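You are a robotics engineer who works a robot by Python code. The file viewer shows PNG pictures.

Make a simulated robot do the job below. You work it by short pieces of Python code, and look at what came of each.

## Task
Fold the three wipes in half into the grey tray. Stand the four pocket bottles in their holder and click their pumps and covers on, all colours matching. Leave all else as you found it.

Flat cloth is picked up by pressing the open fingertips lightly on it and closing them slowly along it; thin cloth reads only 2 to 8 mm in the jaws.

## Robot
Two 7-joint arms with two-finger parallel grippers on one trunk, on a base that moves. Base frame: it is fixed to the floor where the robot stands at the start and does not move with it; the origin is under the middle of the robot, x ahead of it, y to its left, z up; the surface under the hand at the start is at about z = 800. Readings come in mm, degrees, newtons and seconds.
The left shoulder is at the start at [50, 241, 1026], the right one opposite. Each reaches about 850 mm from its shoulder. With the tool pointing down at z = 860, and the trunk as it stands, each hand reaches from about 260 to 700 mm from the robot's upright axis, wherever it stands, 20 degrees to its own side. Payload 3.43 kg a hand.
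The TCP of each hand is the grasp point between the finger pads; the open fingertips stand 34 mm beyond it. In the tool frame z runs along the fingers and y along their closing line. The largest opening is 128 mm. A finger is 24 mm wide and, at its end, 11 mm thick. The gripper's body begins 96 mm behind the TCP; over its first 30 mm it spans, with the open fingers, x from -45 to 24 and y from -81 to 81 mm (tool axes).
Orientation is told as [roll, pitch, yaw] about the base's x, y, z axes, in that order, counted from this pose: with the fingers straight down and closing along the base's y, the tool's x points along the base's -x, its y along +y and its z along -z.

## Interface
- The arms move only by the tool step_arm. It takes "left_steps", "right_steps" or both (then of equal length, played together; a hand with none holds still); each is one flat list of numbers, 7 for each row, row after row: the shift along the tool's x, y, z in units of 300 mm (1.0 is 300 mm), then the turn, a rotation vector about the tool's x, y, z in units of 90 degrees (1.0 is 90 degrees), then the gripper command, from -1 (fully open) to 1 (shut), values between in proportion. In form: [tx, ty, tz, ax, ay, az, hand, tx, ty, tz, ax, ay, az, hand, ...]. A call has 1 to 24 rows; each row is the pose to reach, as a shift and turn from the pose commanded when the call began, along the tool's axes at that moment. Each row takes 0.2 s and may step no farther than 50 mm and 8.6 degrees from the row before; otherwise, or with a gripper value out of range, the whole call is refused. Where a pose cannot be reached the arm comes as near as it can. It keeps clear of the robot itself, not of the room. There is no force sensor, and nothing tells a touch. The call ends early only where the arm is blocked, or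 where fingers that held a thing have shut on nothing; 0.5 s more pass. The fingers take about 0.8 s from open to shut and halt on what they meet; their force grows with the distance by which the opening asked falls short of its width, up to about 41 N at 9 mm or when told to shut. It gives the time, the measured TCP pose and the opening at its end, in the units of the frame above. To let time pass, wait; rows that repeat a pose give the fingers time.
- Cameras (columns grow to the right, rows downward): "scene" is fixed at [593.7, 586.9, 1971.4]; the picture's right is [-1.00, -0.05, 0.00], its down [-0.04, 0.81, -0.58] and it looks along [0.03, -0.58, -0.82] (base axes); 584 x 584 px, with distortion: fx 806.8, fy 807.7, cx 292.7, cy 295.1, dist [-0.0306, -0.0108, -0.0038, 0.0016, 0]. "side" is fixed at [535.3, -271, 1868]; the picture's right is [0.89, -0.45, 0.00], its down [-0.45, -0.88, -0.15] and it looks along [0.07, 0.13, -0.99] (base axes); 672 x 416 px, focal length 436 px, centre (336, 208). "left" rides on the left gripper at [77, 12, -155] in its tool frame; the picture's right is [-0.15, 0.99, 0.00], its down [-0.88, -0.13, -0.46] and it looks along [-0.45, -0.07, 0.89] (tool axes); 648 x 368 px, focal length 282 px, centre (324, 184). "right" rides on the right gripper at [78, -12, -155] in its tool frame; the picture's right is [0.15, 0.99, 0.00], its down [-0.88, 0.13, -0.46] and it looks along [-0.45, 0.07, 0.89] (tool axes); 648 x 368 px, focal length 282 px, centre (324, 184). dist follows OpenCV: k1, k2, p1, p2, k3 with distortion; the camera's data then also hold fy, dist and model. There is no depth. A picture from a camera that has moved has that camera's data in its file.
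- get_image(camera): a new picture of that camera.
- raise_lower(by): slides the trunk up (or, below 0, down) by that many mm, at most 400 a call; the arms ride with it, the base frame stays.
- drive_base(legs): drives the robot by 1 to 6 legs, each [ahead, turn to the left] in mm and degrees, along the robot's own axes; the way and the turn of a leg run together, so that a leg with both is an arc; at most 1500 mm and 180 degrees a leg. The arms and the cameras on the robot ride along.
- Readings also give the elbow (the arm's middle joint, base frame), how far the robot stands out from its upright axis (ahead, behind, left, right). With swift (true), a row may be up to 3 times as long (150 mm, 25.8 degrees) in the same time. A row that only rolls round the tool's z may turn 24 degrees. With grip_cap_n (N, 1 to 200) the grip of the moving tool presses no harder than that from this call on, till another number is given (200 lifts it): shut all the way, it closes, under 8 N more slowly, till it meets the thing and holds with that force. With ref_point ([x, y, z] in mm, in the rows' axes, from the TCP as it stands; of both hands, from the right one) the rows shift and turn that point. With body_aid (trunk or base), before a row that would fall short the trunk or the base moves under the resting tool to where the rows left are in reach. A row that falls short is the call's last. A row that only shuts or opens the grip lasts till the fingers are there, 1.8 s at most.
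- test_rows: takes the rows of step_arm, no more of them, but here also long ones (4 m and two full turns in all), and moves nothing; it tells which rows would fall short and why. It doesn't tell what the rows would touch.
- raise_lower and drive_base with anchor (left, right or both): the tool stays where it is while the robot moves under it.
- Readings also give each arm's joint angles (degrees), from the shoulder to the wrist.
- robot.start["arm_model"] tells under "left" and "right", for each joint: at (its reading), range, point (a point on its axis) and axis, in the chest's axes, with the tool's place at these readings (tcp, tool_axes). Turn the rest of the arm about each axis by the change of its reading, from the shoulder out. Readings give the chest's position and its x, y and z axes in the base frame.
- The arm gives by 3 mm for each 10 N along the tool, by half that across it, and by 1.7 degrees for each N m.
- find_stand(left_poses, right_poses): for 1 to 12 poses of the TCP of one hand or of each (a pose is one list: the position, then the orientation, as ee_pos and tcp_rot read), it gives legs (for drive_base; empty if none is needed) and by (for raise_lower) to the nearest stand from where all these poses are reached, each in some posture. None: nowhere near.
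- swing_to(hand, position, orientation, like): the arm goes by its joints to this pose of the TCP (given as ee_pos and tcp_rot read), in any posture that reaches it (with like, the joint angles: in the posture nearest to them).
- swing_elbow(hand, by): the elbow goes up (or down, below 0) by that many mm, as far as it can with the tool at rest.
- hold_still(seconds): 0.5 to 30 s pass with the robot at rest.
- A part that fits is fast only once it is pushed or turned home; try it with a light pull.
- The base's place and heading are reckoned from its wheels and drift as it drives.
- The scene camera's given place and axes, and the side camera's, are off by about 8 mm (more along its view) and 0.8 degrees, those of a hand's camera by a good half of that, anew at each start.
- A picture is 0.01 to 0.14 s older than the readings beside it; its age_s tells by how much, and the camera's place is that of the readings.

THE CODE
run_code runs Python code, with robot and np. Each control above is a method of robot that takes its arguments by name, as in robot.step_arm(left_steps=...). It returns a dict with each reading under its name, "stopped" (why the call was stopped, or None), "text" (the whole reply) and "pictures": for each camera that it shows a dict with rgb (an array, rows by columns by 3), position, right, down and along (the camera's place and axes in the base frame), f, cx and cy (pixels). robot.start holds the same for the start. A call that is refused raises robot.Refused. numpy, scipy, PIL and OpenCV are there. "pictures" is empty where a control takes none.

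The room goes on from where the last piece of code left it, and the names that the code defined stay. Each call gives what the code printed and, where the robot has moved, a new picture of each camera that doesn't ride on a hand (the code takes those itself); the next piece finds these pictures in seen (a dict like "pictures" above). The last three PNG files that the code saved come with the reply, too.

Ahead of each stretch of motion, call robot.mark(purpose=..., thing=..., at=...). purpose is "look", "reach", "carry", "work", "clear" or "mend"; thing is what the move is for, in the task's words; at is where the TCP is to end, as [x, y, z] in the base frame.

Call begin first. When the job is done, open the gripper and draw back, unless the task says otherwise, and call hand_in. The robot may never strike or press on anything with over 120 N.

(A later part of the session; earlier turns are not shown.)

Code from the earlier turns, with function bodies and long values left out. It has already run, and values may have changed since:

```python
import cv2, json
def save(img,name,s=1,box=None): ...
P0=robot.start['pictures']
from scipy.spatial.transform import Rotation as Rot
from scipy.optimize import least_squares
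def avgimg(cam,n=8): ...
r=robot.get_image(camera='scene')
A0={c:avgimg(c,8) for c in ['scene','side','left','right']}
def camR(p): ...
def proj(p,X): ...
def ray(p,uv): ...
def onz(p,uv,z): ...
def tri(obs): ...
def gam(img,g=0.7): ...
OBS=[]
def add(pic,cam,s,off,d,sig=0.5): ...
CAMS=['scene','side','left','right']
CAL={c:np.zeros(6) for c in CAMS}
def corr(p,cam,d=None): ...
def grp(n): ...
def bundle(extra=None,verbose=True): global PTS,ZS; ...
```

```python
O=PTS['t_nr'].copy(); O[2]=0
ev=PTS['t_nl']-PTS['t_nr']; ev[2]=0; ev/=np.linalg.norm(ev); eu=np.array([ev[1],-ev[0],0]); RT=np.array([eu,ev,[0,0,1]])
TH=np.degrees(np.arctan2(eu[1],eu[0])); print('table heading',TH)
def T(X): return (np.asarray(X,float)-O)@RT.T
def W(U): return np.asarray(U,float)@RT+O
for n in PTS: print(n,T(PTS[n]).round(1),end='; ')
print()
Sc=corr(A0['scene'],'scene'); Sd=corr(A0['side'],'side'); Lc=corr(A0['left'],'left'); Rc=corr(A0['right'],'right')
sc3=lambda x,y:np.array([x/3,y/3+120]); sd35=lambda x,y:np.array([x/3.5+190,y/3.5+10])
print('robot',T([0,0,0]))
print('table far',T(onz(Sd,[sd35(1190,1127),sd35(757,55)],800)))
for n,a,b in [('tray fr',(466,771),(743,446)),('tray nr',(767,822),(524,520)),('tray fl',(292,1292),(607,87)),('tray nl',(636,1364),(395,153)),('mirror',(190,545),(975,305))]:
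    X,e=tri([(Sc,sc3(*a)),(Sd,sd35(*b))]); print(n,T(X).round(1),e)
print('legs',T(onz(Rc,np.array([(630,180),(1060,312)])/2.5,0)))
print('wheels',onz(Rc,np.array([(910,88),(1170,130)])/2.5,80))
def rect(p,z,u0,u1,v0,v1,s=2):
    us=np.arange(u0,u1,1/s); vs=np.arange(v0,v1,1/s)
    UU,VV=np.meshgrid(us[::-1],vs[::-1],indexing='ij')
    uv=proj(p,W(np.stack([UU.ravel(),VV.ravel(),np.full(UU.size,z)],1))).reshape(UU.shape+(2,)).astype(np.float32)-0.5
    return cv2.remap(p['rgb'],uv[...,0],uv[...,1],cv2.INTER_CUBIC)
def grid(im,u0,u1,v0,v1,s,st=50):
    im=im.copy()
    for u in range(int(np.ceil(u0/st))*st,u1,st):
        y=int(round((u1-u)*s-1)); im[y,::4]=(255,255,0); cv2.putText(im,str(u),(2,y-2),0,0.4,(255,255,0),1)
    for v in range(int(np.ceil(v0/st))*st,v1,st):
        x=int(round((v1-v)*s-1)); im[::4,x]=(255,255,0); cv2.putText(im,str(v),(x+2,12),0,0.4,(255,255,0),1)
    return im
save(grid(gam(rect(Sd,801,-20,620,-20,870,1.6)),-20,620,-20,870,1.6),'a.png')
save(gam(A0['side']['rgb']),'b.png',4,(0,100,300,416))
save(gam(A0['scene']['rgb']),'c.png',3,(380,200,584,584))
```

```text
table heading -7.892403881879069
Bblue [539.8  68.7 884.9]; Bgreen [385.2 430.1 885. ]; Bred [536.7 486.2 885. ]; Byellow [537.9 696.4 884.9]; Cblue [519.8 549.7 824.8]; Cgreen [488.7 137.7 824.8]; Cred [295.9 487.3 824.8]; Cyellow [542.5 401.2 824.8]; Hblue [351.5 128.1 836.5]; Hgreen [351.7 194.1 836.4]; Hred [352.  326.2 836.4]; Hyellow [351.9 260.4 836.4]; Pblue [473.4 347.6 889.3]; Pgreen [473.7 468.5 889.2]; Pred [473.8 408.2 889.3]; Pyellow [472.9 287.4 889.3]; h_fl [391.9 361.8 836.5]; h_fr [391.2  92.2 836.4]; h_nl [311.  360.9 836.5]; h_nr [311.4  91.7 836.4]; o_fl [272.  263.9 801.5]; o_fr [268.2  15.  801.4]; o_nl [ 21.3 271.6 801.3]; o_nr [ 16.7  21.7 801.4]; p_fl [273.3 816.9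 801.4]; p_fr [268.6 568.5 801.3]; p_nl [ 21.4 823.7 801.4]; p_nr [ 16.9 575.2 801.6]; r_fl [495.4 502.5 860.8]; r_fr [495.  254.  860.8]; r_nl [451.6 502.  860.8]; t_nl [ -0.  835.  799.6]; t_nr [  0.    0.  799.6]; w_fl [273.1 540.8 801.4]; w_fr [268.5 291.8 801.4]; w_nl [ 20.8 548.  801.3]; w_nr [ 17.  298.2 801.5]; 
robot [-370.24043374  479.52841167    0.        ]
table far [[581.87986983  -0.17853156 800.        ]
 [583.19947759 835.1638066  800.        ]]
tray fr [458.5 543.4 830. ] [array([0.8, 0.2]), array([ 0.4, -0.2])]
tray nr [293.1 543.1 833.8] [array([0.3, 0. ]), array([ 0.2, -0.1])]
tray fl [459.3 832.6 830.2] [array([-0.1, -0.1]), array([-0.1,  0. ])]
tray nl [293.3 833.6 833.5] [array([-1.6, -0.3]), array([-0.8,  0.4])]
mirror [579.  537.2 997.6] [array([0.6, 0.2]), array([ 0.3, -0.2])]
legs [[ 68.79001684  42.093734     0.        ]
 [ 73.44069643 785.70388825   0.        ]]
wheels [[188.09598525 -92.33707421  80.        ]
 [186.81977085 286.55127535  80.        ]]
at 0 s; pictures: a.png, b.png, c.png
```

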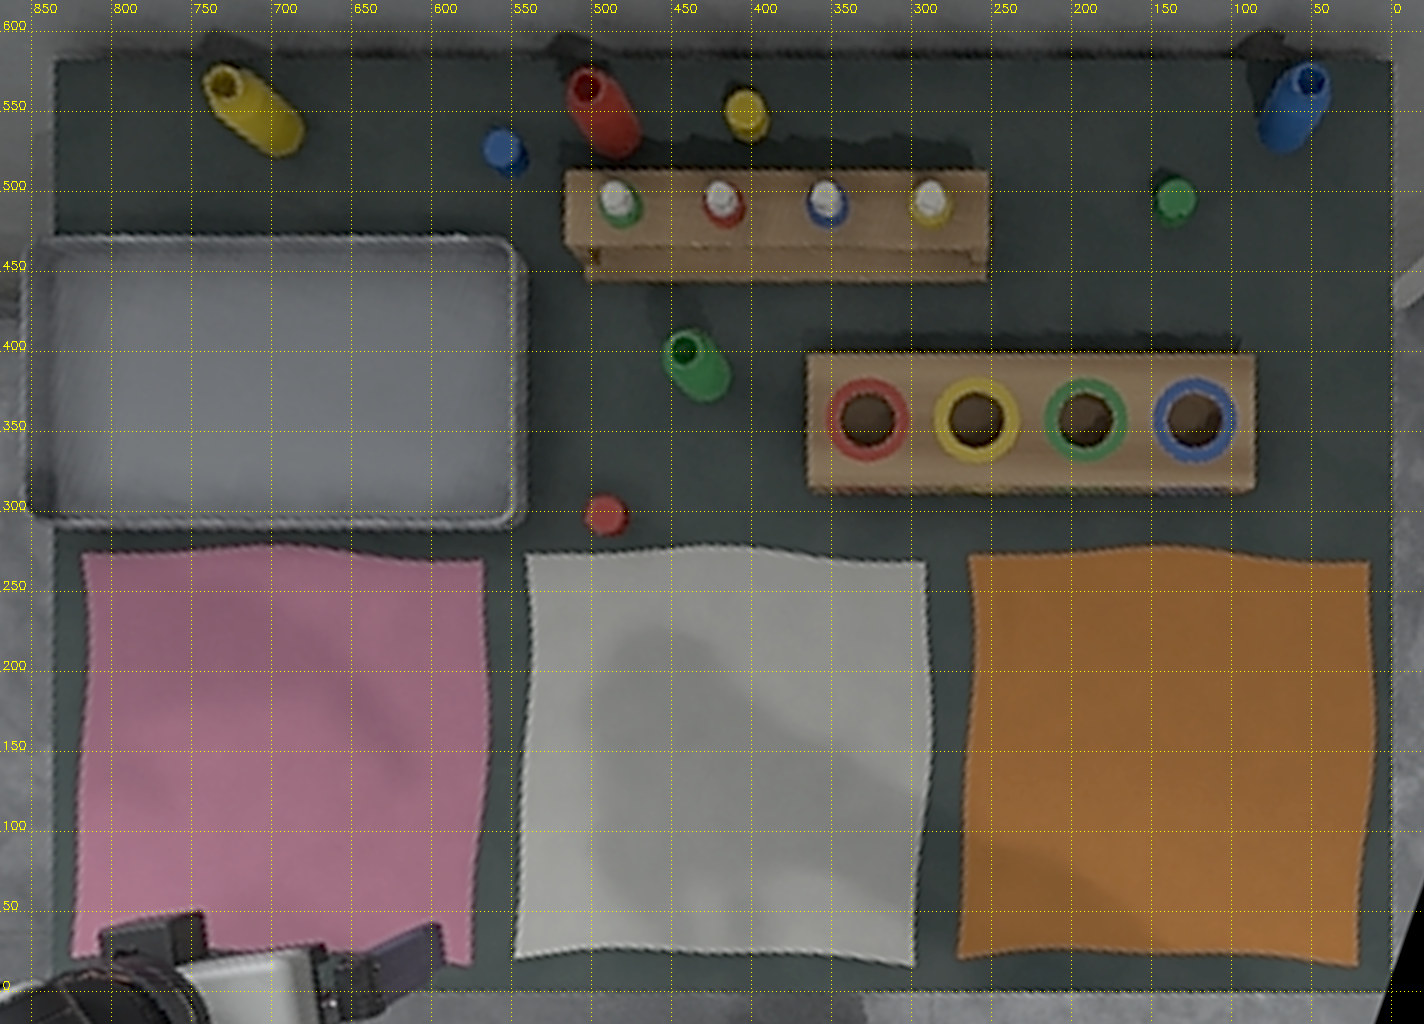

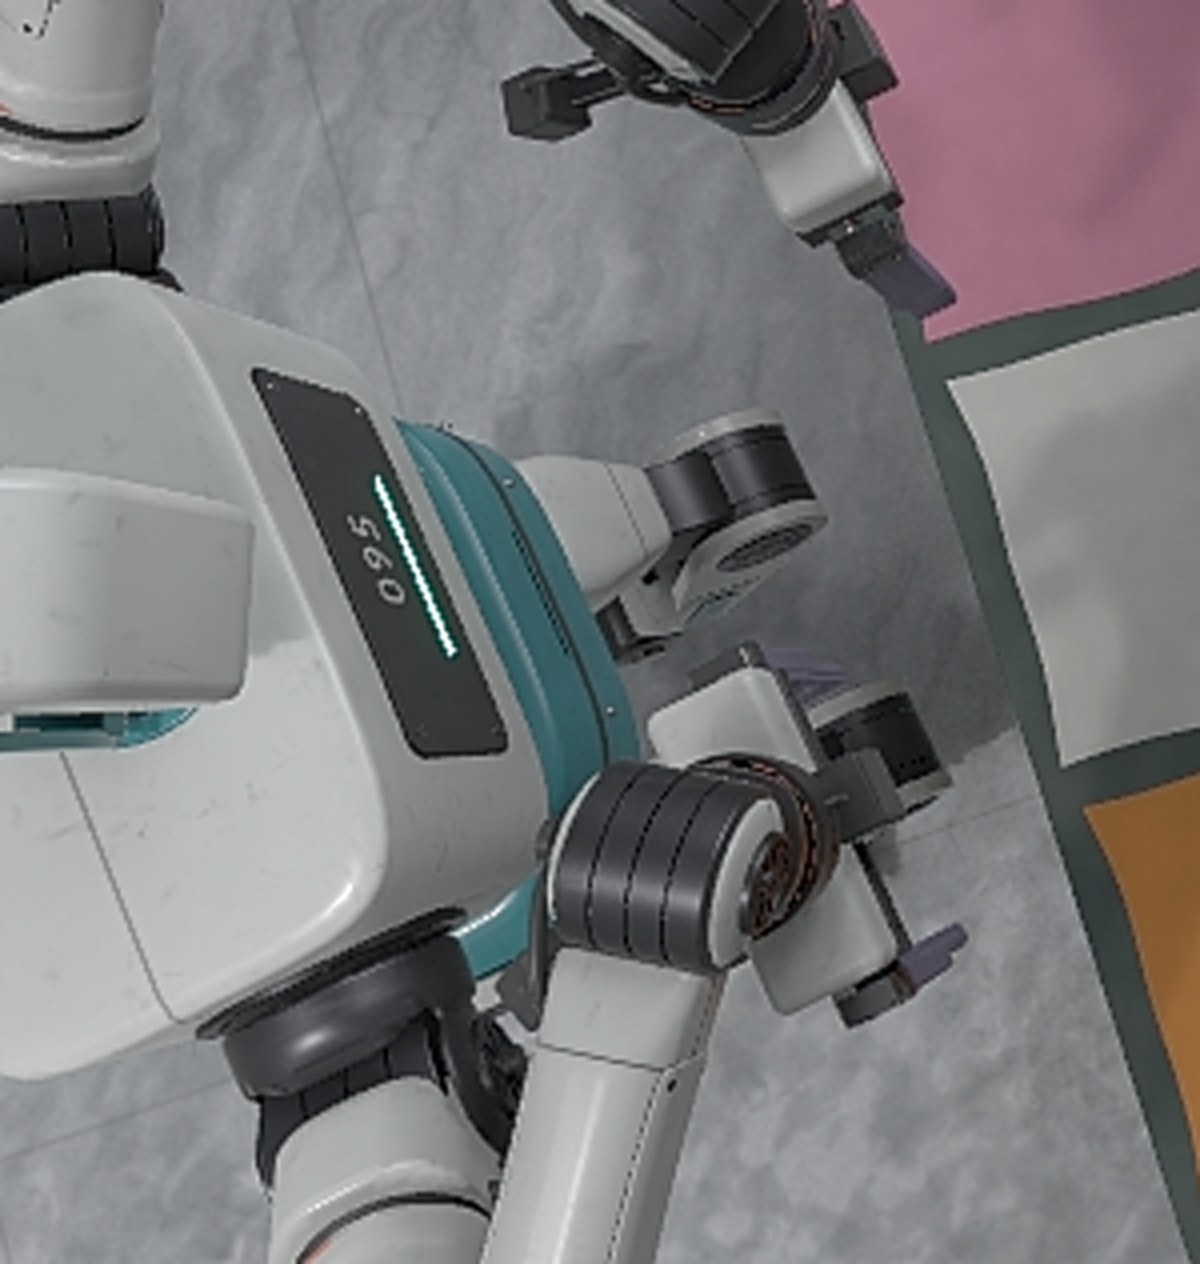

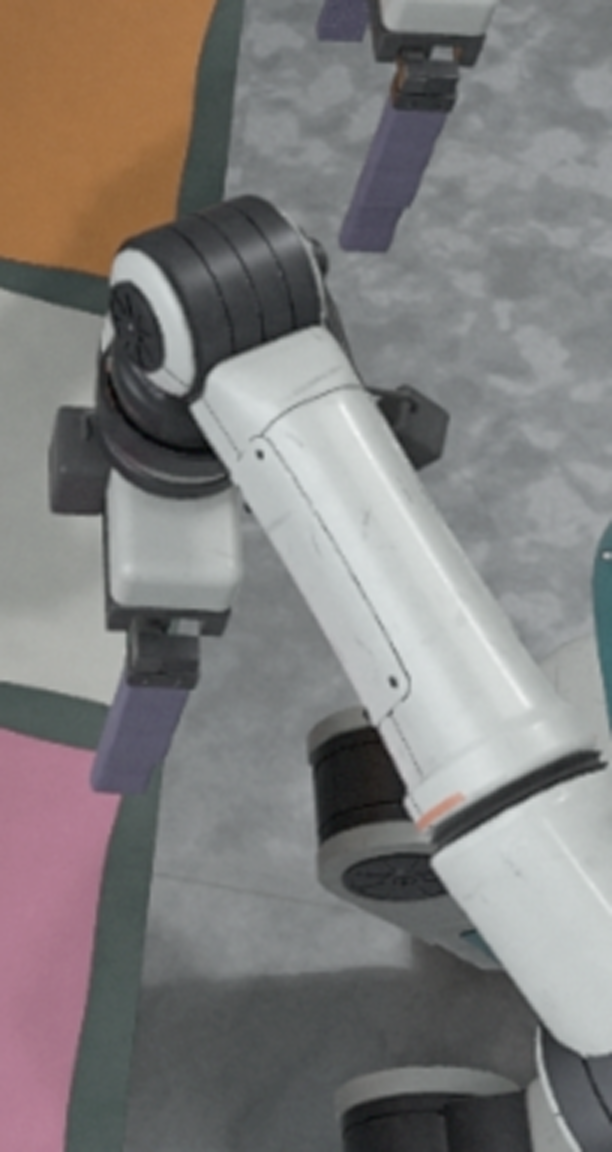

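```python
for z in (700,750,800,850,900,950,1000):
    print(z,onz(Sd,np.array([(590,600),(520,480),(636,740),(450,560)])/4+[0,100],z)[:,:2].round(0).tolist())
print('knee L',tri([(Sd,np.array([765,550])/4+[0,100]),(Rc,np.array([1113,62])/2.5)]))
AM=robot.start['arm_model']
R0=np.diag([-1.,1,-1])
def rpy2R(rpy): return Rot.from_euler('xyz',rpy,degrees=True).as_matrix()@R0
def R2rpy(R): return Rot.from_matrix(R@R0.T).as_euler('xyz',degrees=True)
def Rz(a): return Rot.from_euler('z',a,degrees=True).as_matrix()
def Ry(a): return Rot.from_euler('y',a,degrees=True).as_matrix()
def Rx(a): return Rot.from_euler('x',a,degrees=True).as_matrix()
def fk(h,q,full=False):
    m=AM[h]; R=np.eye(3); t=np.zeros(3); pts=[];axs=[]
    for i in range(7):
        a=np.array(m['axis'][i]); a/=np.linalg.norm(a); p=np.array(m['point'][i])
        pts.append(R@p+t); axs.append(R@a)
        Ri=Rot.from_rotvec(a*np.radians(q[i]-m['at'][i])).as_matrix()
        t=t+R@(p-Ri@p); R=R@Ri
    P=R@np.array(m['tcp'])+t; Rt=R@np.array(m['tool_axes']).T
    return (P,Rt,np.array(pts),np.array(axs)) if full else (P,Rt)
def ik(h,P,R,q0,it=60):
    q=np.array(q0,float); rg=np.array(AM[h]['range']); mid=rg.mean(1); half=(rg[:,1]-rg[:,0])/2
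    for k in range(it):
        p,r,pts,axs=fk(h,q,True)
        e=np.concatenate([P-p,200*Rot.from_matrix(R@r.T).as_rotvec()])
        J=np.vstack([np.cross(axs,p-pts).T,200*axs.T])
        Ji=J.T@np.linalg.inv(J@J.T+np.eye(6)*30)
        g=-((q-mid)/half)**5*0.05*(k<it-12)
        dq=Ji@e+(np.eye(7)-Ji@J)@g
        dq*=min(1,0.25/max(1e-9,np.abs(dq).max()))
        q=np.clip(q+np.degrees(dq),rg[:,0]+2,rg[:,1]-2)
    p,r=fk(h,q)
    return q,np.linalg.norm(P-p),np.degrees(np.linalg.norm(Rot.from_matrix(R@r.T).as_rotvec()))
for h in AM:
    p=np.array(AM[h]['point']); print(h,np.linalg.norm(p[3]-p[1]),np.linalg.norm(p[5]-p[3]))
    print([ (a,np.linalg.norm((lambda z:z[2][5]-z[2][1])(fk(h,[AM[h]['at'][0],30,0,a,0,0,0],True))).round()) for a in (2,10,20,30,40,60)])
def tR(yaw,fwd=0,side=0):
    # tool orientation in table frame; fwd: fingers lean to +u ; side: fingers lean to +v
    return Rx(side)@Ry(-fwd)@Rz(yaw)@R0
def pose(U,R): return list(W(U))+list(R2rpy(RT.T@R))
L=[pose([147,240,835],tR(90,0,-8)),pose([147,795,835],tR(90,0,-8)),pose([440,785,960],tR(90,20,-8))]
Rr=[pose([147,45,835],tR(-90,0,8)),pose([147,600,835],tR(-90,0,8)),pose([440,590,960],tR(-90,20,8))]
print(robot.find_stand(left_poses=L,right_poses=Rr)['text'])
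print(robot.find_stand(left_poses=L[1:],right_poses=Rr[1:])['text'])
print(robot.find_stand(left_poses=[pose([538,696,865],tR(180,30)),pose([352,260,880],tR(180,20))],right_poses=[pose([540,69,865],tR(180,30))])['text'])
```

```text
700 [[107.0, 16.0], [97.0, 113.0], [97.0, -83.0], [34.0, 84.0]]
750 [[125.0, 4.0], [116.0, 96.0], [116.0, -91.0], [55.0, 69.0]]
800 [[143.0, -9.0], [134.0, 80.0], [134.0, -99.0], [76.0, 54.0]]
850 [[162.0, -21.0], [153.0, 63.0], [153.0, -107.0], [98.0, 38.0]]
900 [[180.0, -33.0], [172.0, 47.0], [172.0, -116.0], [119.0, 23.0]]
950 [[198.0, -46.0], [190.0, 30.0], [190.0, -124.0], [140.0, 8.0]]
1000 [[216.0, -58.0], [209.0, 14.0], [209.0, -132.0], [162.0, -7.0]]
knee L (array([148.22629984,  59.90467976, 403.99217441]), [array([0.2, 0.1]), array([ 0.2, -0.1])])
left 310.6710318005205 300.6077843303463
[(2, np.float64(611.0)), (10, np.float64(611.0)), (20, np.float64(608.0)), (30, np.float64(600.0)), (40, np.float64(587.0)), (60, np.float64(548.0))]
right 310.57794512811114 300.7150145902263
[(2, np.float64(611.0)), (10, np.float64(611.0)), (20, np.float64(608.0)), (30, np.float64(600.0)), (40, np.float64(587.0)), (60, np.float64(548.0))]
legs: None
by: None
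legs: [[225.0, 0.0]]
by: 100.0
legs: None
by: None
at 0 s; pictures: scene, side
```

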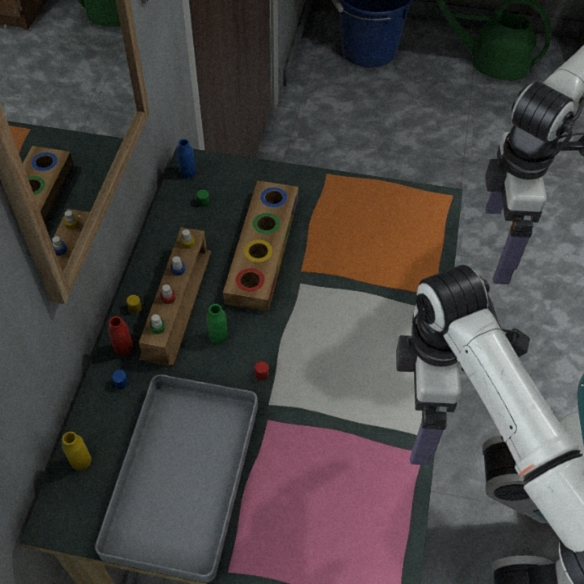

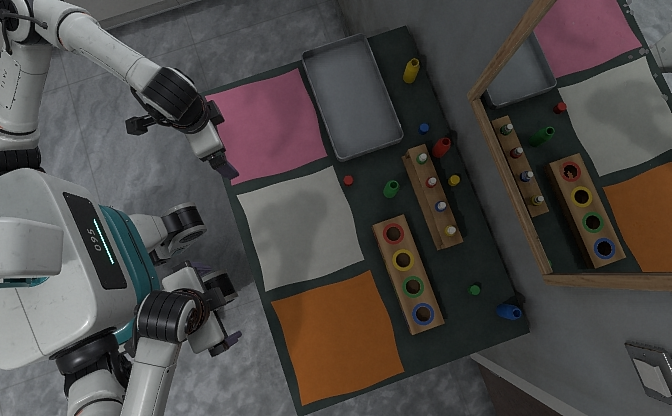

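```python
def rodr(a,t):
    K=np.array([[0,-a[2],a[1]],[a[2],0,-a[0]],[-a[1],a[0],0]]); return np.eye(3)+np.sin(t)*K+(1-np.cos(t))*K@K
_M={h:(np.array(AM[h]['axis'])/np.linalg.norm(AM[h]['axis'],axis=1,keepdims=True),np.array(AM[h]['point']),np.array(AM[h]['at']),np.array(AM[h]['tcp']),np.array(AM[h]['tool_axes']).T) for h in AM}
def fk(h,q,full=False):
    A,Pp,at,tcp,ta=_M[h]; R=np.eye(3); t=np.zeros(3); pts=[];axs=[]
    for i in range(7):
        pts.append(R@Pp[i]+t); axs.append(R@A[i]); Ri=rodr(A[i],np.radians(q[i]-at[i]))
        t=t+R@(Pp[i]-Ri@Pp[i]); R=R@Ri
    return (R@tcp+t,R@ta,np.array(pts),np.array(axs)) if full else (R@tcp+t,R@ta)
def margin(h,P,R):
    # reach margin (mm) and best adduction margin(deg) from wrist point only
    s=1 if h=='left' else -1
    S=np.array([50,241*s,0.]); w=P-236*R[:,2]; d=w-S; D=np.linalg.norm(d)
    if D>610: return 611-D,-99
    a=(310.6**2-300.6**2+D*D)/(2*D); r=np.sqrt(310.6**2-a*a); n=d/D
    ymax=s*n[1]*a+r*np.sqrt(1-n[1]**2)
    return 611-D,23+np.degrees(np.arcsin(np.clip(ymax/310.6,-1,1)))
def rel(st,U,R):
    Q=Rz(-st[2]); return Q@(np.array(U,float)-[st[0],st[1],st[3]]),Q@R
PW={'oL':('left',[147,238,835],tR(90,0,-6)),'oR':('right',[147,45,835],tR(-90,0,6)),
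'wL':('left',[147,515,835],tR(90,0,-6)),'wR':('right',[147,322,835],tR(-90,0,6)),
'pL':('left',[147,790,835],tR(90,0,-6)),'pR':('right',[147,598,835],tR(-90,0,6)),
'tL':('left',[440,785,975],tR(90,22,-6)),'tR':('right',[440,592,975],tR(-90,22,6))}
PB={'Bb':('right',[540,69,868],tR(170,0)),}
def tA(az,t): return Rz(az)@Ry(-t)@Rz(180)@R0
PB={'Bb':('right',[540,69,868],tA(-10,30)),'BrR':('right',[537,486,868],tA(15,35)),'BrL':('left',[537,486,868],tA(-15,35)),'By':('left',[538,696,868],tA(0,30)),'Hy':('left',[352,260,875],tA(-40,30)),
'Cy':('right',[531,398,840],tA(10,27)),'CbL':('left',[510,552,840],tA(-10,27)),'CbR':('right',[510,546,840],tA(20,35)),'HbL':('left',[345,135,940],tA(-45,27)),'Pg':('right',[468,466,950],tA(15,25))}
for st in [(-180,470,-15,1060),(-180,465,-20,1060),(-180,465,-10,1060),(-180,465,0,1060),(-180,465,5,1060),(-180,465,10,1060),(-180,420,0,1060),(-160,420,0,1100)]:
    print(st); print('  ',{k:tuple(int(x) for x in margin(h,*rel(st,U,R))) for k,(h,U,R) in PW.items()}); print('  ',{k:tuple(int(x) for x in margin(h,*rel(st,U,R))) for k,(h,U,R) in PB.items()})
```

```text
(-180, 470, -15, 1060)
   {'oL': (132, 12), 'oR': (213, 87), 'wL': (347, 65), 'wR': (262, 49), 'pL': (361, 94), 'pR': (122, -1), 'tL': (154, 93), 'tR': (-47, -99)}
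   {'Bb': (-21, -99), 'BrR': (-30, -99), 'BrL': (106, 52), 'By': (121, 74), 'Hy': (126, 27), 'Cy': (-27, -99), 'CbL': (122, 60), 'CbR': (-28, -99), 'HbL': (17, -2), 'Pg': (-3, -99)}
(-180, 465, -20, 1060)
   {'oL': (154, 19), 'oR': (196, 78), 'wL': (371, 73), 'wR': (240, 42), 'pL': (368, 83), 'pR': (105, -7), 'tL': (166, 101), 'tR': (-67, -99)}
   {'Bb': (-41, -99), 'BrR': (-51, -99), 'BrL': (129, 61), 'By': (139, 84), 'Hy': (150, 35), 'Cy': (-49, -99), 'CbL': (144, 69), 'CbR': (-49, -99), 'HbL': (40, 8), 'Pg': (-24, -99)}
(-180, 465, -10, 1060)
   {'oL': (119, 7), 'oR': (234, 95), 'wL': (329, 60), 'wR': (281, 55), 'pL': (345, 103), 'pR': (133, 2), 'tL': (137, 84), 'tR': (-33, -99)}
   {'Bb': (0, -99), 'BrR': (-12, -99), 'BrL': (86, 44), 'By': (101, 66), 'Hy': (109, 21), 'Cy': (-8, -99), 'CbL': (102, 52), 'CbR': (-11, -99), 'HbL': (3, -14), 'Pg': (14, 3)}
(-180, 465, 0, 1060)
   {'oL': (88, -4), 'oR': (267, 112), 'wL': (287, 48), 'wR': (324, 68), 'pL': (313, 103), 'pR': (165, 13), 'tL': (101, 67), 'tR': (3, -5)}
   {'Bb': (40, 57), 'BrR': (28, 17), 'BrL': (43, 25), 'By': (60, 47), 'Hy': (71, 7), 'Cy': (34, 26), 'CbL': (59, 33), 'CbR': (28, 12), 'HbL': (-31, -99), 'Pg': (54, 24)}
(-180, 465, 5, 1060)
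   {'oL': (73, -10), 'oR': (280, 103), 'wL': (267, 42), 'wR': (345, 75), 'pL': (294, 94), 'pR': (181, 19), 'tL': (81, 58), 'tR': (23, 8)}
   {'Bb': (59, 67), 'BrR': (49, 27), 'BrL': (22, 14), 'By': (39, 37), 'Hy': (53, 0), 'Cy': (55, 36), 'CbL': (38, 24), 'CbR': (48, 21), 'HbL': (-47, -99), 'Pg': (75, 33)}
(-180, 465, 10, 1060)
   {'oL': (60, -16), 'oR': (290, 93), 'wL': (248, 37), 'wR': (367, 82), 'pL': (274, 86), 'pR': (199, 24), 'tL': (61, 49), 'tR': (43, 18)}
   {'Bb': (77, 77), 'BrR': (71, 37), 'BrL': (1, 0), 'By': (18, 25), 'Hy': (36, -8), 'Cy': (76, 46), 'CbL': (16, 12), 'CbR': (70, 31), 'HbL': (-62, -99), 'Pg': (96, 41)}
(-180, 420, 0, 1060)
   {'oL': (125, 4), 'oR': (291, 109), 'wL': (308, 58), 'wR': (309, 58), 'pL': (294, 109), 'pR': (129, 5), 'tL': (90, 70), 'tR': (-22, -99)}
   {'Bb': (49, 55), 'BrR': (9, 6), 'BrL': (56, 32), 'By': (59, 51), 'Hy': (101, 16), 'Cy': (20, 17), 'CbL': (68, 40), 'CbR': (5, -1), 'HbL': (2, -19), 'Pg': (35, 15)}
(-160, 420, 0, 1100)
   {'oL': (135, 4), 'oR': (307, 112), 'wL': (325, 58), 'wR': (326, 58), 'pL': (310, 112), 'pR': (139, 5), 'tL': (117, 75), 'tR': (0, -99)}
   {'Bb': (69, 59), 'BrR': (26, 11), 'BrL': (74, 36), 'By': (79, 55), 'Hy': (116, 17), 'Cy': (37, 22), 'CbL': (86, 43), 'CbR': (19, 4), 'HbL': (20, -12), 'Pg': (59, 19)}
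at 0 s; pictures: none, as the robot has not moved
```

```python
from scipy.interpolate import PchipInterpolator
from scipy.spatial.transform import Slerp
HANDS=('left','right')
LAST=dict(robot.start)
CMD={h:(np.array(LAST[h+'_ee_pos']),rpy2R(LAST[h+'_tcp_rot'])) for h in HANDS}   # told frame
GRIP={h:128. for h in HANDS}
STAND=0; DR={0:np.zeros(6)}   # told -> world drift of each stand (dx,dy,dz,rx,ry,rz) about PIV
PIV=np.array([600.,-150,800])
def drift(d): 
    Q=Rot.from_rotvec(np.radians(d[3:])).as_matrix(); return Q,PIV-Q@PIV+d[:3]
def told2T(P,R):
    Q,t=drift(DR[STAND]); return T(Q@P+t),RT@Q@R
def T2told(U,R):
    Q,t=drift(DR[STAND]); return Q.T@(W(U)-t),Q.T@RT.T@R
def meas(h): return told2T(np.array(LAST[h+'_ee_pos']),rpy2R(LAST[h+'_tcp_rot']))
def cmd(h): return told2T(*CMD[h])
def sync(hs=HANDS):
    for h in hs: CMD[h]=(np.array(LAST[h+'_ee_pos']),rpy2R(LAST[h+'_tcp_rot']))
def ang(A,B): return np.degrees(np.linalg.norm(Rot.from_matrix(A.T@B).as_rotvec()))
def mkrows(h,seq):
    P0_,R0_=CMD[h]; out=[]
    for U,R,w in seq:
        P,Rt=T2told(U,R)
        out+=list(R0_.T@(P-P0_)/300)+list(Rot.from_matrix(R0_.T@Rt).as_rotvec()/(np.pi/2))+[float(np.clip(1-2*w/128,-1,1))]
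    return [float(x) for x in out]
def plan(wps,v=42,wv=7.6,n=None,ease=(1,1),start=None):
    # wps: {hand:[(U,R,w),...]} same count per hand; flowing path through the waypoints
    hs=list(wps); full={}
    for h in hs:
        s0=start[h] if start else (*cmd(h),GRIP[h]); L_=[s0]
        for U,R,w in wps[h]: L_.append((L_[-1][0] if U is None else np.array(U,float),L_[-1][1] if R is None else R,L_[-1][2] if w is None else w))
        full[h]=L_
    m=len(full[hs[0]]); vs=np.broadcast_to(v,(m-1,))
    seg=[max(0.3,*[max(np.linalg.norm(full[h][i+1][0]-full[h][i][0])/vs[i],ang(full[h][i][1],full[h][i+1][1])/wv) for h in hs]) for i in range(m-1)]
    s=np.concatenate([[0],np.cumsum(seg)]); F={}
    for h in hs: F[h]=(PchipInterpolator(s,np.array([x[0] for x in full[h]])),Slerp(s,Rot.from_matrix([x[1] for x in full[h]])),[x[2] for x in full[h]])
    N=n or int(np.ceil(s[-1]+0.8*sum(ease)))
    while True:
        sp=np.ones(N)
        if ease[0] and N>2: sp[0]*=.45; sp[1]*=.8
        if ease[1] and N>2: sp[-1]*=.35; sp[-2]*=.75
        ts=np.minimum(np.cumsum(sp)/sp.sum()*s[-1],s[-1])
        out={h:[(F[h][0](t),F[h][1](t).as_matrix(),float(np.interp(t,s,F[h][2]))) for t in ts] for h in hs}
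        ok=all(np.linalg.norm(a[0]-b[0])<49 and ang(a[1],b[1])<8.45 for h in hs for a,b in zip([full[h][0]]+out[h],out[h]))
        if ok: return out
        N+=1
def show():
    for h in HANDS:
        U,R=meas(h); Uc,Rc_=cmd(h)
        print(h,'U',U.round(1),'err',(U-Uc).round(1),np.degrees(Rot.from_matrix(R@Rc_.T).as_rotvec()).round(1),'w',LAST[h+'_width'],'q',LAST[h+'_joint angles'])
    print('t',LAST['t'],'chest',LAST['chest position'])
def run(seqs,quiet=False,**kw):
    global LAST
    N=len(next(iter(seqs.values()))); k=int(np.ceil(N/24)); cuts=np.linspace(0,N,k+1).round().astype(int)
    for a,b in zip(cuts,cuts[1:]):
        r=robot.step_arm(**{h+'_steps':mkrows(h,s[a:b]) for h,s in seqs.items()},**kw); LAST=r
        for h,s in seqs.items(): CMD[h]=T2told(s[b-1][0],s[b-1][1]); GRIP[h]=s[b-1][2]
        if r['stopped']:
            print('STOPPED',r['text']); show(); sync(list(seqs)); raise RuntimeError('stopped')
    if not quiet: show()
    return r
def test(seqs):
    N=len(next(iter(seqs.values()))); idx=np.unique(np.linspace(0,N-1,min(N,24)).round().astype(int))
    r=robot.test_rows(**{h+'_steps':mkrows(h,[s[i] for i in idx]) for h,s in seqs.items()}); print(r['text']); return r
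def mark(p,thing,U): robot.mark(purpose=p,thing=thing,at=[float(round(x,1)) for x in T2told(np.array(U,float),np.eye(3))[0]])
def asif(st,U,R):
    # pose as it would be relative to the robot at stand st, mapped to where the robot is now
    P,Q=rel(st,U,R); ca=np.array(LAST['chest axes']).T; return told2T(np.array(LAST['chest position'])+ca@P,ca@Q)
stA=(-175,467,-15,1126); stB=(-175,467,10,1126)
def dry(items):
    wp={'left':[],'right':[]}
    for st,l,r in items:
        wp['left'].append((*asif(st,*l),40)); wp['right'].append((*asif(st,*r),40))
    return test(plan(wp))
P_=lambda k,dz=0:(np.array(PW[k][1])+[0,0,dz],PW[k][2])
dry([(stA,P_('oL',100),P_('oR',100)),(stA,P_('oL'),P_('oR')),(stA,P_('oL',160),P_('oR',160)),(stB,P_('tL'),P_('tR')),(stB,([320,785,840],tR(90,22,-6)),([320,592,840],tR(-90,22,6))),(stB,P_('pL',100),P_('pR',100)),(stB,P_('pL'),P_('pR'))])
```

```text
right hand would fall short: row 16, 17, 18, 19, 20, 21, 22, 23, 24 (row 16: joint 1, 2 at its end (1 is at the shoulder); short by 118.0 mm and 7.0 degrees; another posture of the arm reaches the last pose; with body_aid the robot looks for a place from which the rows are in reach)
at 0 s; pictures: scene, side
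```

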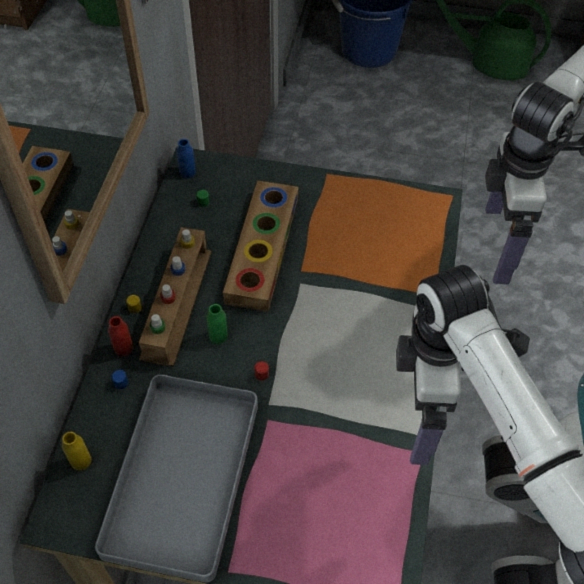

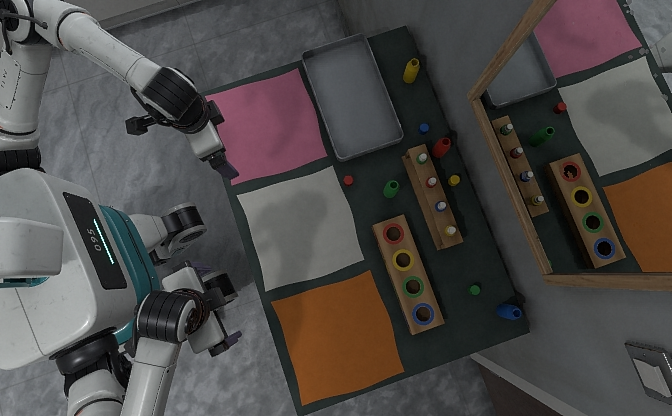

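```python
print(fk('right',[129.4,20.6,-101.1,84.3,-54,97.3,-117.5])[0], fk('right',[169.2,43.2,-133,116.6,-36.6,90.2,-128.5])[0])
seqR=[(stA,P_('oR',120)),(stA,P_('oR')),(stA,P_('oR',160)),(stB,P_('tR')),(stB,([320,592,840],tR(-90,22,6))),(stB,P_('pR',100)),(stB,P_('pR')),(stB,P_('wR'))]
q=[100,50,-80,90,-20,90,-50]
for st,(U,R) in seqR:
    q,e,a=ik('right',*rel(st,U,R),q); print('R',q.round(),round(e,1),round(a,1),fk('right',q,True)[2][3].round())
q=LAST['left_joint angles']
for st,(U,R) in [(stA,P_('oL',120)),(stA,P_('oL')),(stA,P_('oL',160)),(stB,P_('tL')),(stB,([320,785,840],tR(90,22,-6))),(stB,P_('pL')),(stB,P_('wL'))]:
    q,e,a=ik('left',*rel(st,U,R),q); print('L',q.round(),round(e,1),round(a,1),fk('left',q,True)[2][3].round())
Mi=np.diag([1.,-1,1]); wp=[]
for st,(U,R) in seqR[2:]:
    P,Q=rel(st,U,R); wp.append((*told2T(np.array(LAST['chest position'])+Mi@P,Mi@Q@Mi),40))
test(plan({'left':wp}))
```

```text
[433.87939377 -76.88090111  -0.16247927] [ 303.79402709 -215.1549112    10.60163632]
R [102.  68. -93. 107. -78.  94. -65.] 0.0 0.0 [ 183. -521.   28.]
R [ 86.  68. -95. 107. -89.  79. -67.] 0.0 0.0 [ 184. -521.  -12.]
R [106.  66. -91. 105. -75.  99. -65.] 0.0 0.0 [ 187. -517.   39.]
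R [101.   2. -96.  59. -95.  77. -20.] 0.0 0.0 [ 355. -230.   58.]
R [  92.    6. -105.   89. -111.   72.   10.] 0.0 0.0 [ 360. -255.    6.]
R [102.   5. -93. 103. -81.  80.  18.] 0.0 0.0 [ 354. -251.   63.]
R [  92.    4. -102.  103.  -93.   73.   19.] 0.0 0.0 [ 361. -244.    5.]
R [  89.   63. -103.  140. -101.   75.   -2.] 0.0 0.0 [ 208. -509.   -7.]
L [ 120.  -10. -109.   85.  -57.   66.    9.] 0.0 0.0 [315. 171. 146.]
L [  98.  -10. -109.   85.  -81.   65.   17.] 0.0 0.0 [350. 171.  38.]
L [112.  -7. -94.  82. -68.  80.  13.] 0.0 0.0 [333. 185. 115.]
L [100.  33. -95.  67. -86.  71. -65.] 0.0 0.0 [317. 393.  45.]
L [  86.   53.  -97.  102. -105.   60.  -46.] 0.0 0.0 [252. 476. -17.]
L [ 84.  67. -95. 121. -93.  78. -46.] 0.0 0.0 [190. 518. -15.]
L [ 86.  17. -97. 115. -97.  78.  -2.] 0.0 0.0 [351. 314. -23.]
every row is in reach
at 0 s; pictures: scene, side
```

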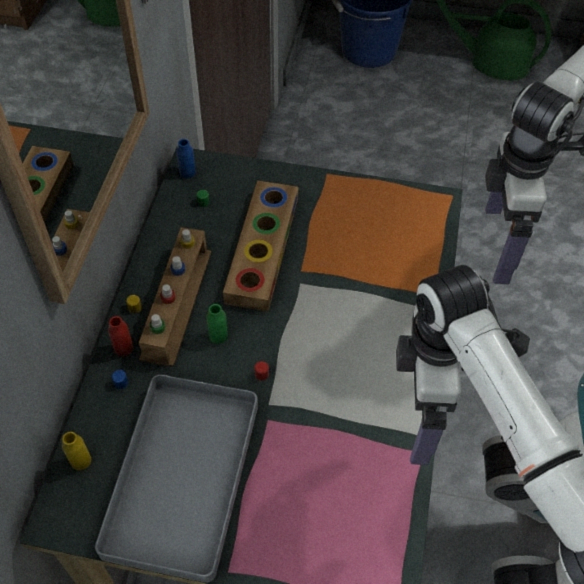

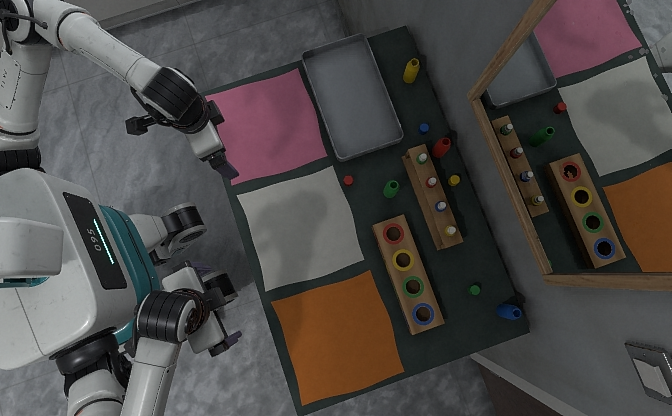

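```python
robot.mark(purpose='reach',thing='orange wipe',at=[433.9,76.9,1125.])
LAST=robot.raise_lower(by=100); print(LAST['text']); sync()
A1={c:avgimg(c,6) for c in CAMS}
save(A1['left']['rgb'],'a.png',2.5); save(A1['right']['rgb'],'b.png',2.5); save(gam(A1['side']['rgb']),'c.png',3,(0,100,330,416))
```

```text
t: 1.8
left_ee_pos: [434.1, 77.0, 1124.3]
left_tcp_rot: [0.0, 0.0, 0.1]
left_width: 128.1
left_joint angles: [129.3, 20.6, -101.2, 84.4, -54.0, 97.2, -117.5]
left_elbow: [282.0, 332.0, 1311.0]
right_ee_pos: [303.9, -215.4, 1135.6]
right_tcp_rot: [0.1, 0.0, 0.0]
right_width: 128.1
right_joint angles: [-10.9, 136.7, 46.9, 116.7, -36.6, 90.2, -128.4]
right_elbow: [108.0, -443.0, 1355.0]
trunk travel left (down, up): [-297.0, 104.0]
robot x, y, heading: [-1.0, -5.5, 0.2]
stands out: [480.0, 280.0, 400.0, 520.0]
chest position: [0.2, -0.0, 1125.9]
chest axes: [[1.0, 0.0, -0.0002], [0.0, 1.0, 0.0], [0.0002, 0.0, 1.0]]
at 2 s; pictures: scene, side, a.png, b.png, c.png
```

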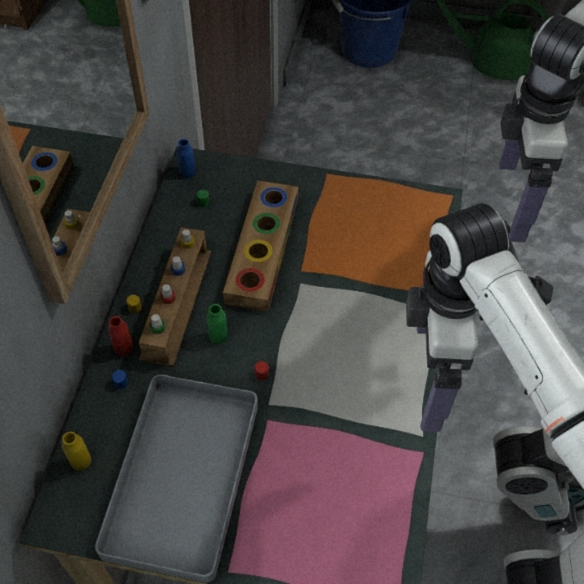

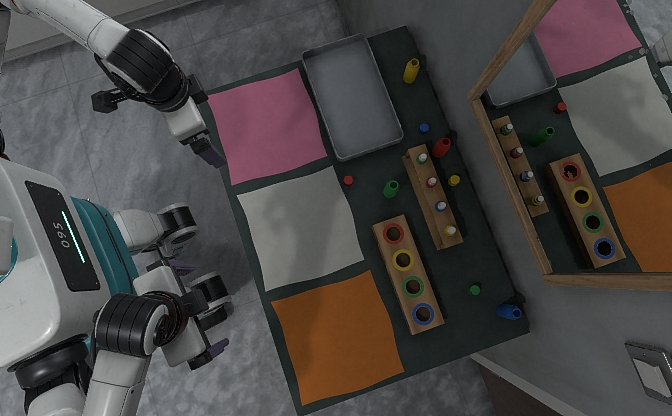

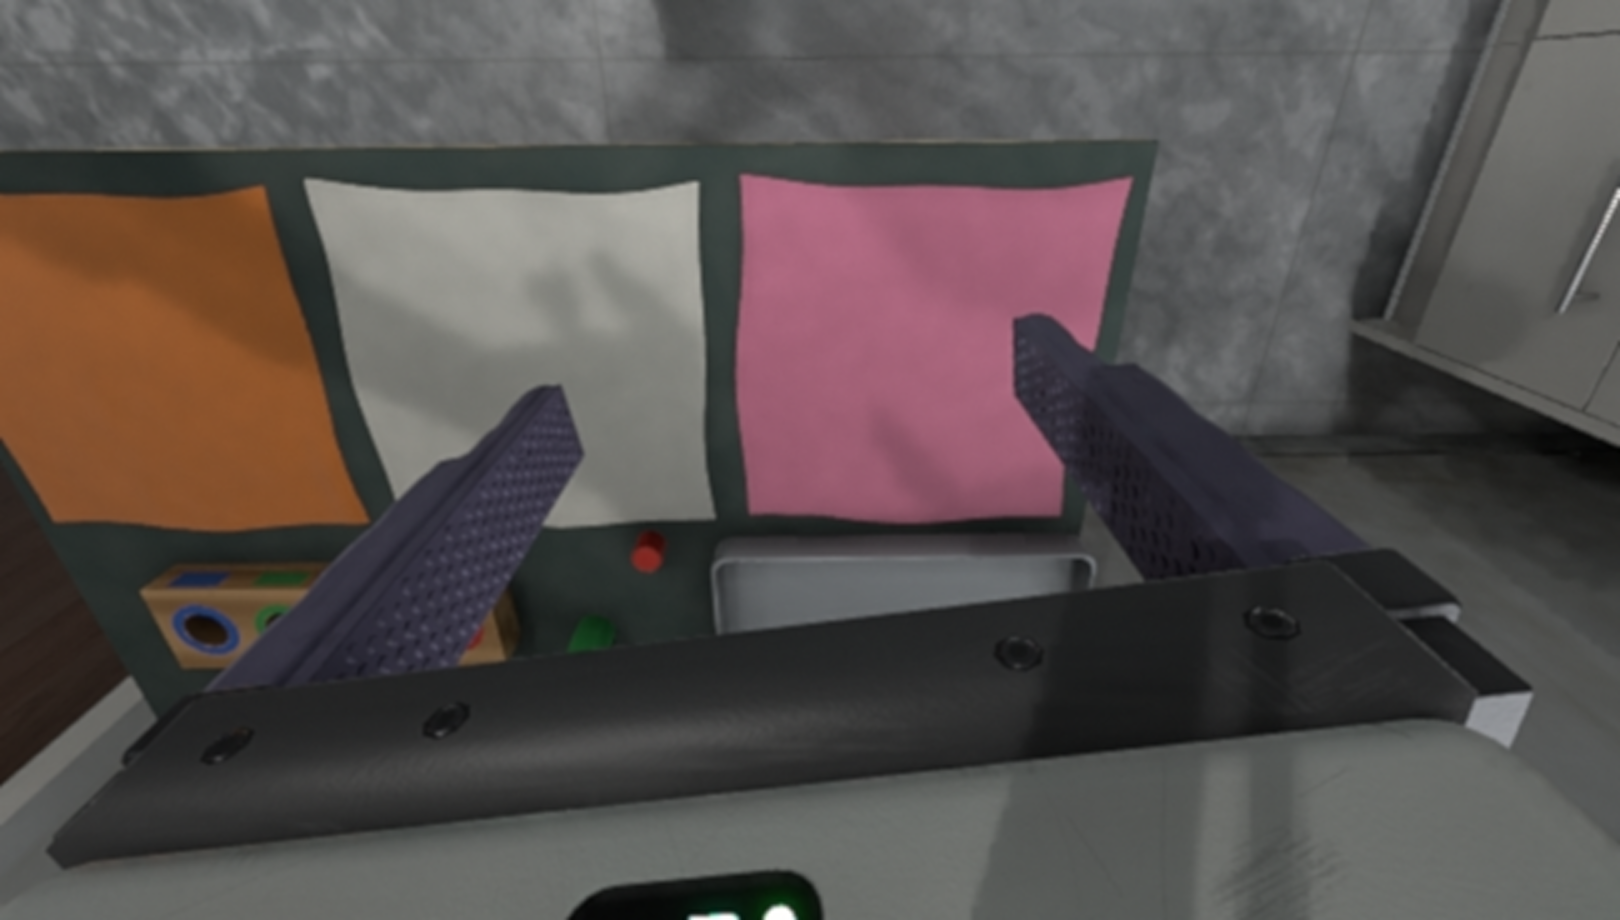

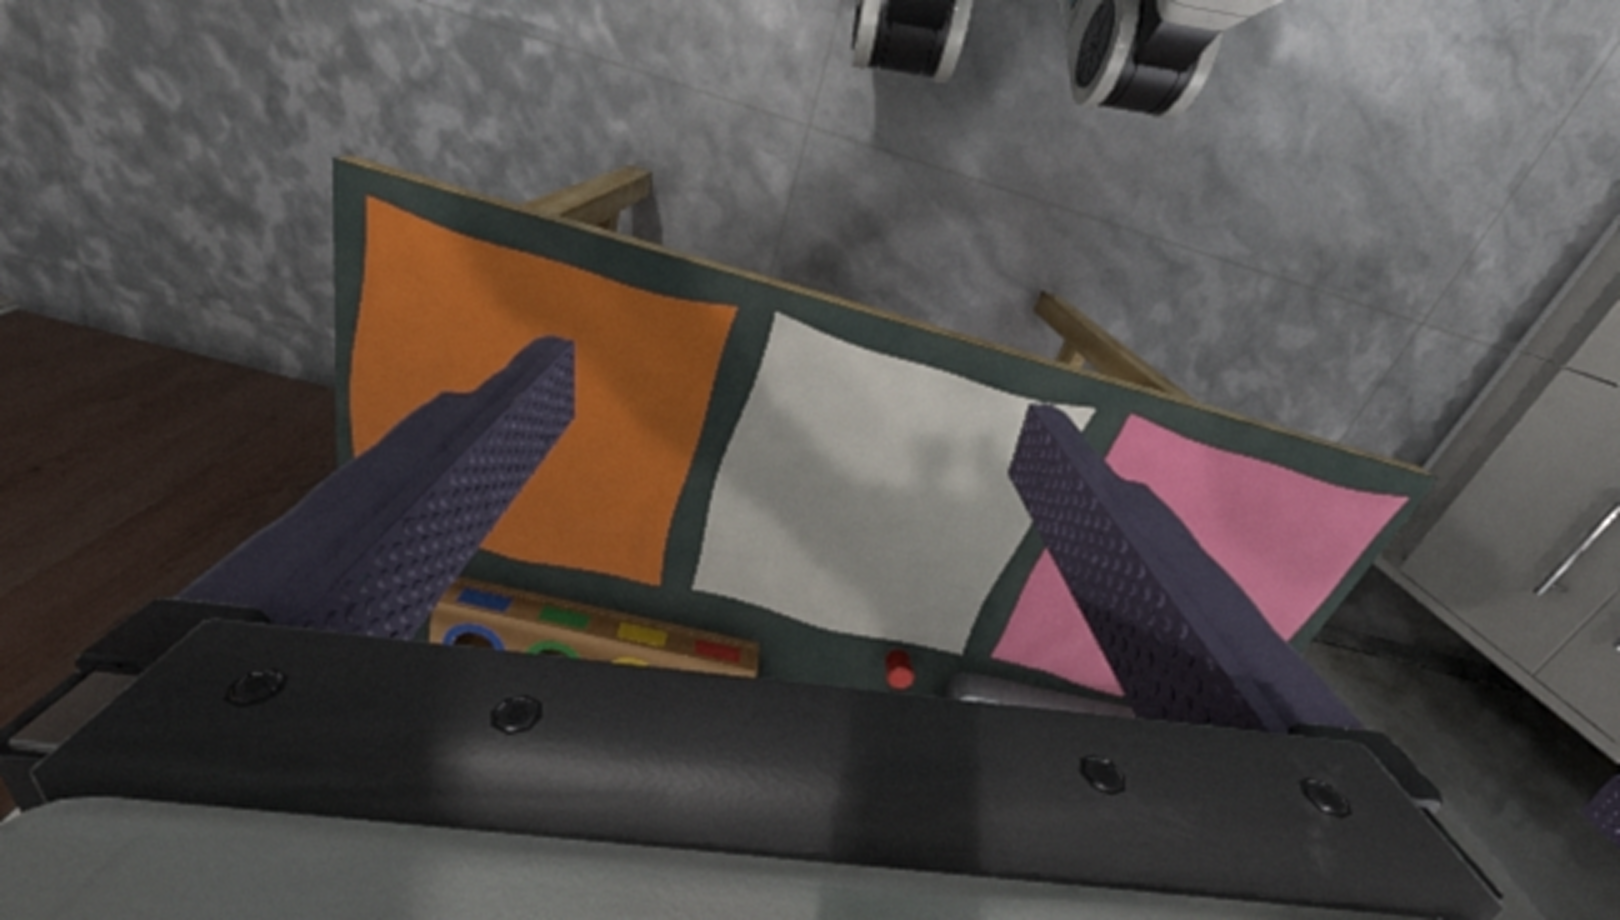

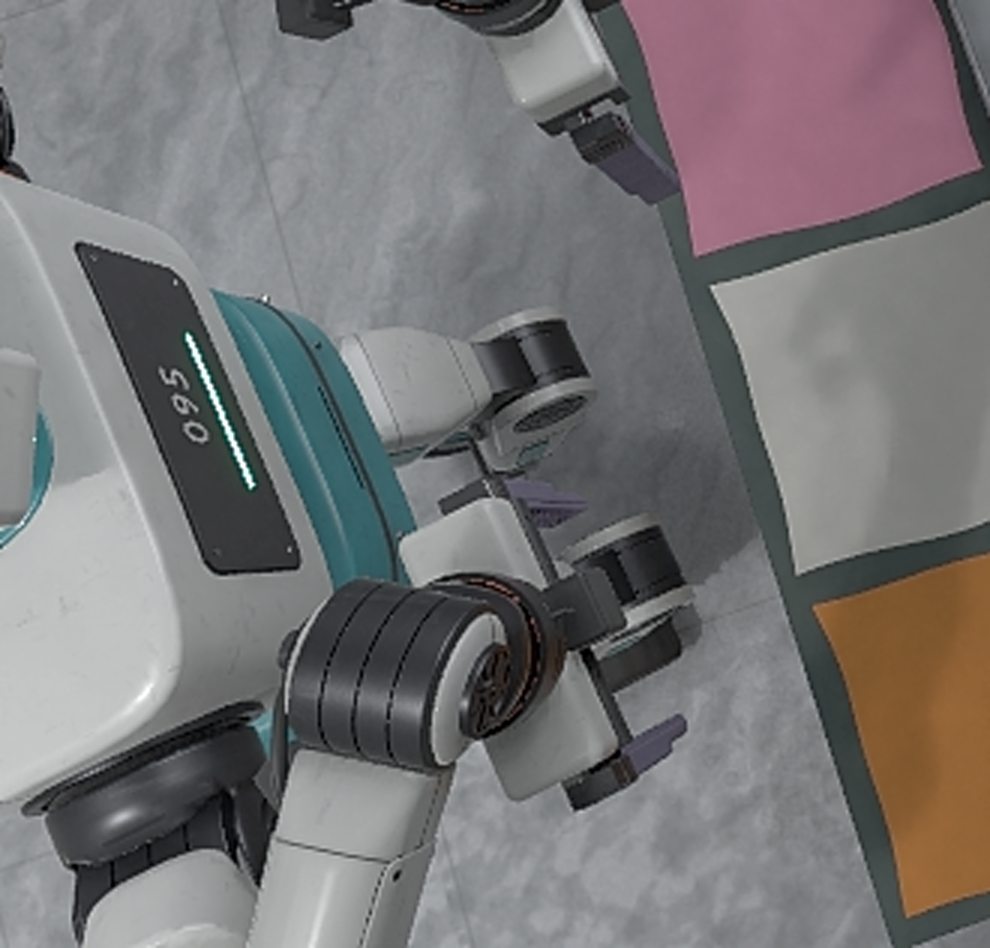

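```python
add(A1['left'],'left',2.5,(0,0),dict(o_nl=(265,185),w_nr=(303,178),w_nl=(699,181),p_nr=(740,173),p_nl=(1133,177),t_nl=(1158,140),o_fl=(369,522),w_fl=(715,518),p_fr=(749,514),p_fl=(1061,516),o_fr=(55,520),Hblue=(205,629),Cred=(647,559),h_nr=(141,590)))
add(A1['right'],'right',2.5,(0,0),dict(t_nr=(332,158),o_nr=(367,196),o_nl=(738,308),w_nr=(775,312),w_nl=(1096,408),p_nr=(1131,414),p_nl=(1410,498),t_nl=(1437,477),o_fl=(661,585),w_fr=(692,589),w_fl=(962,654),p_fr=(991,657),Cred=(901,677)))
def corr(p,cam,d=None,dr=None):
    d=CAL[cam] if d is None else d
    R=camR(p); q=dict(p); pos=p['position']+d[:3]@R
    R2=Rot.from_rotvec(np.radians(d[3:])).as_matrix()@R
    st=p.get('stand',0)
    if st and cam in HANDS:
        Q,t=drift(DR[st] if dr is None else dr[st]); pos=Q@pos+t; R2=R2@Q.T
    q['position']=pos; q['right'],q['down'],q['along']=R2
    return q
def snap(cam,n=5):
    p=avgimg(cam,n); p['stand']=STAND; p['cam']=cam
    if cam in HANDS: p['tcp']=(np.array(LAST[cam+'_ee_pos']),rpy2R(LAST[cam+'_tcp_rot']))
    return p
def bundle(verbose=1,extra=None):
    global PTS,ZS
    names=sorted(set(o[0] for o in OBS)); names=[n for n in names if sum(o[0]==n for o in OBS)>1]
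    X0=np.array([PTS[n] if n in PTS else tri([(corr(o[1],o[2]),o[3]) for o in OBS if o[0]==n])[0] for n in names])
    gs=sorted(set(grp(n) for n in names)-{None})
    z0=[np.mean([X0[i,2] for i,n in enumerate(names) if grp(n)==g]) for g in gs]
    pics={}
    for o in OBS:
        if o[0] in names: pics.setdefault(id(o[1]),(o[1],o[2],[]))[2].append(o)
    sts=[s for s in DR if s]; a=24+6*len(sts); hp=[k for k,v in pics.items() if v[1] in HANDS]; b=a+6*len(hp)
    def un(x): return {c:x[6*i:6*i+6] for i,c in enumerate(CAMS)},{s:x[24+6*i:30+6*i] for i,s in enumerate(sts)},dict(zip(hp,x[a:b].reshape(-1,6))),dict(zip(gs,x[b:b+len(gs)])),dict(zip(names,x[b+len(gs):].reshape(-1,3)))
    def f(x):
        C,D,E,Z,X=un(x); r=[]
        for k,(p,c,os_) in pics.items():
            q=corr(p,c,C[c]+E.get(k,0),D); uv=proj(q,[X[o[0]] for o in os_])
            r.append(((uv-np.array([o[3] for o in os_]))/np.array([o[4] for o in os_])[:,None]).ravel())
        for c in CAMS: r.append(C[c]/(np.array([5,5,8,.5,.5,.5])*(1 if c in('scene','side') else .55)))
        for s in sts: r.append(D[s]/np.array([15,15,.3,.05,.05,1.5]))
        for k in hp: r.append(E[k]/np.array([.4,.4,.4,.06,.06,.06]))
        r.append([(X[n][2]-Z[grp(n)])/0.4 for n in names if grp(n)])
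        r.append([(Z['cloth']-Z['table']-1.5)/1.0])
        if extra: r.append(extra(C,Z,X))
        return np.concatenate(r)
    x0=np.concatenate([CAL[c] for c in CAMS]+[DR[s] for s in sts]+[np.zeros(6*len(hp)),z0,X0.ravel()])
    s=least_squares(f,x0,loss='soft_l1',f_scale=2,max_nfev=25)
    C,D,E,Z,X=un(s.x); CAL.update(C); DR.update(D); PTS=X; ZS=Z
    sd=un(np.sqrt(np.diag(np.linalg.inv(s.jac.T@s.jac))))
    if verbose:
        print('cost',round(s.cost,1),len(s.fun))
        for c in CAMS: print(c,C[c].round(2),sd[0][c].round(2))
        for k in sts: print('stand',k,D[k].round(2))
        print({g:(float(round(Z[g],1)),float(round(sd[3][g],1))) for g in gs})
        for k,(p,c,os_) in pics.items():
            q=corr(p,c,C[c]+E.get(k,0))
            for o in os_:
                e=proj(q,X[o[0]])[0]-o[3]
                if np.abs(e).max()>2.5*o[4]: print('  outlier',c,o[0],e.round(1))
    if verbose>1: print('; '.join(f'{n} {T(X[n]).round(1).tolist()}' for n in names))
bundle()
robot.mark(purpose='reach',thing='orange wipe',at=[620.,-140.,1125.])
LAST=robot.drive_base(legs=[[196,-23]]); print(LAST['text']); STAND=1; DR[1]=np.zeros(6); sync()
A2={c:snap(c) for c in CAMS}
save(A2['left']['rgb'],'a.png',2.5); save(A2['right']['rgb'],'b.png',2.5)
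```

```text
cost 27.0 308
scene [ 7.01  4.79  1.2  -0.32 -0.48  0.49] [4.24 3.71 4.87 0.14 0.17 0.18]
side [ 2.06  3.09 -7.51 -0.11  0.28 -0.42] [3.8  3.52 3.77 0.18 0.21 0.18]
left [ 2.22  4.05  0.81  0.04 -0.24 -0.1 ] [2.15 2.5  2.91 0.16 0.14 0.16]
right [-1.08 -2.2   0.19 -0.14  0.06 -0.02] [2.18 2.45 2.87 0.18 0.15 0.16]
{'B': (882.9, 3.5), 'C': (822.4, 3.7), 'P': (887.3, 3.5), 'cloth': (799.8, 3.6), 'holder': (834.4, 3.6), 'rack': (858.7, 3.6), 'table': (797.5, 3.7)}
t: 4.0
left_ee_pos: [617.3, -145.8, 1125.4]
left_tcp_rot: [0.0, -0.1, -23.8]
left_width: 128.1
left_joint angles: [129.3, 20.6, -101.1, 84.2, -54.0, 97.3, -117.5]
left_elbow: [582.0, 149.0, 1311.0]
right_ee_pos: [379.5, -360.0, 1136.1]
right_tcp_rot: [0.0, 0.0, -23.9]
right_width: 128.1
right_joint angles: [-10.8, 136.7, 46.9, 116.7, -36.6, 90.2, -128.4]
right_elbow: [108.0, -489.0, 1355.0]
trunk travel left (down, up): [-297.0, 104.0]
robot x, y, heading: [186.8, -39.9, -24.2]
stands out: [480.0, 280.0, 400.0, 520.0]
chest position: [189.2, -40.2, 1125.9]
chest axes: [[0.9144, -0.4049, -0.0001], [0.4049, 0.9144, 0.0], [0.0001, 0.0, 1.0]]
at 4 s; pictures: scene, side, a.png, b.png
```

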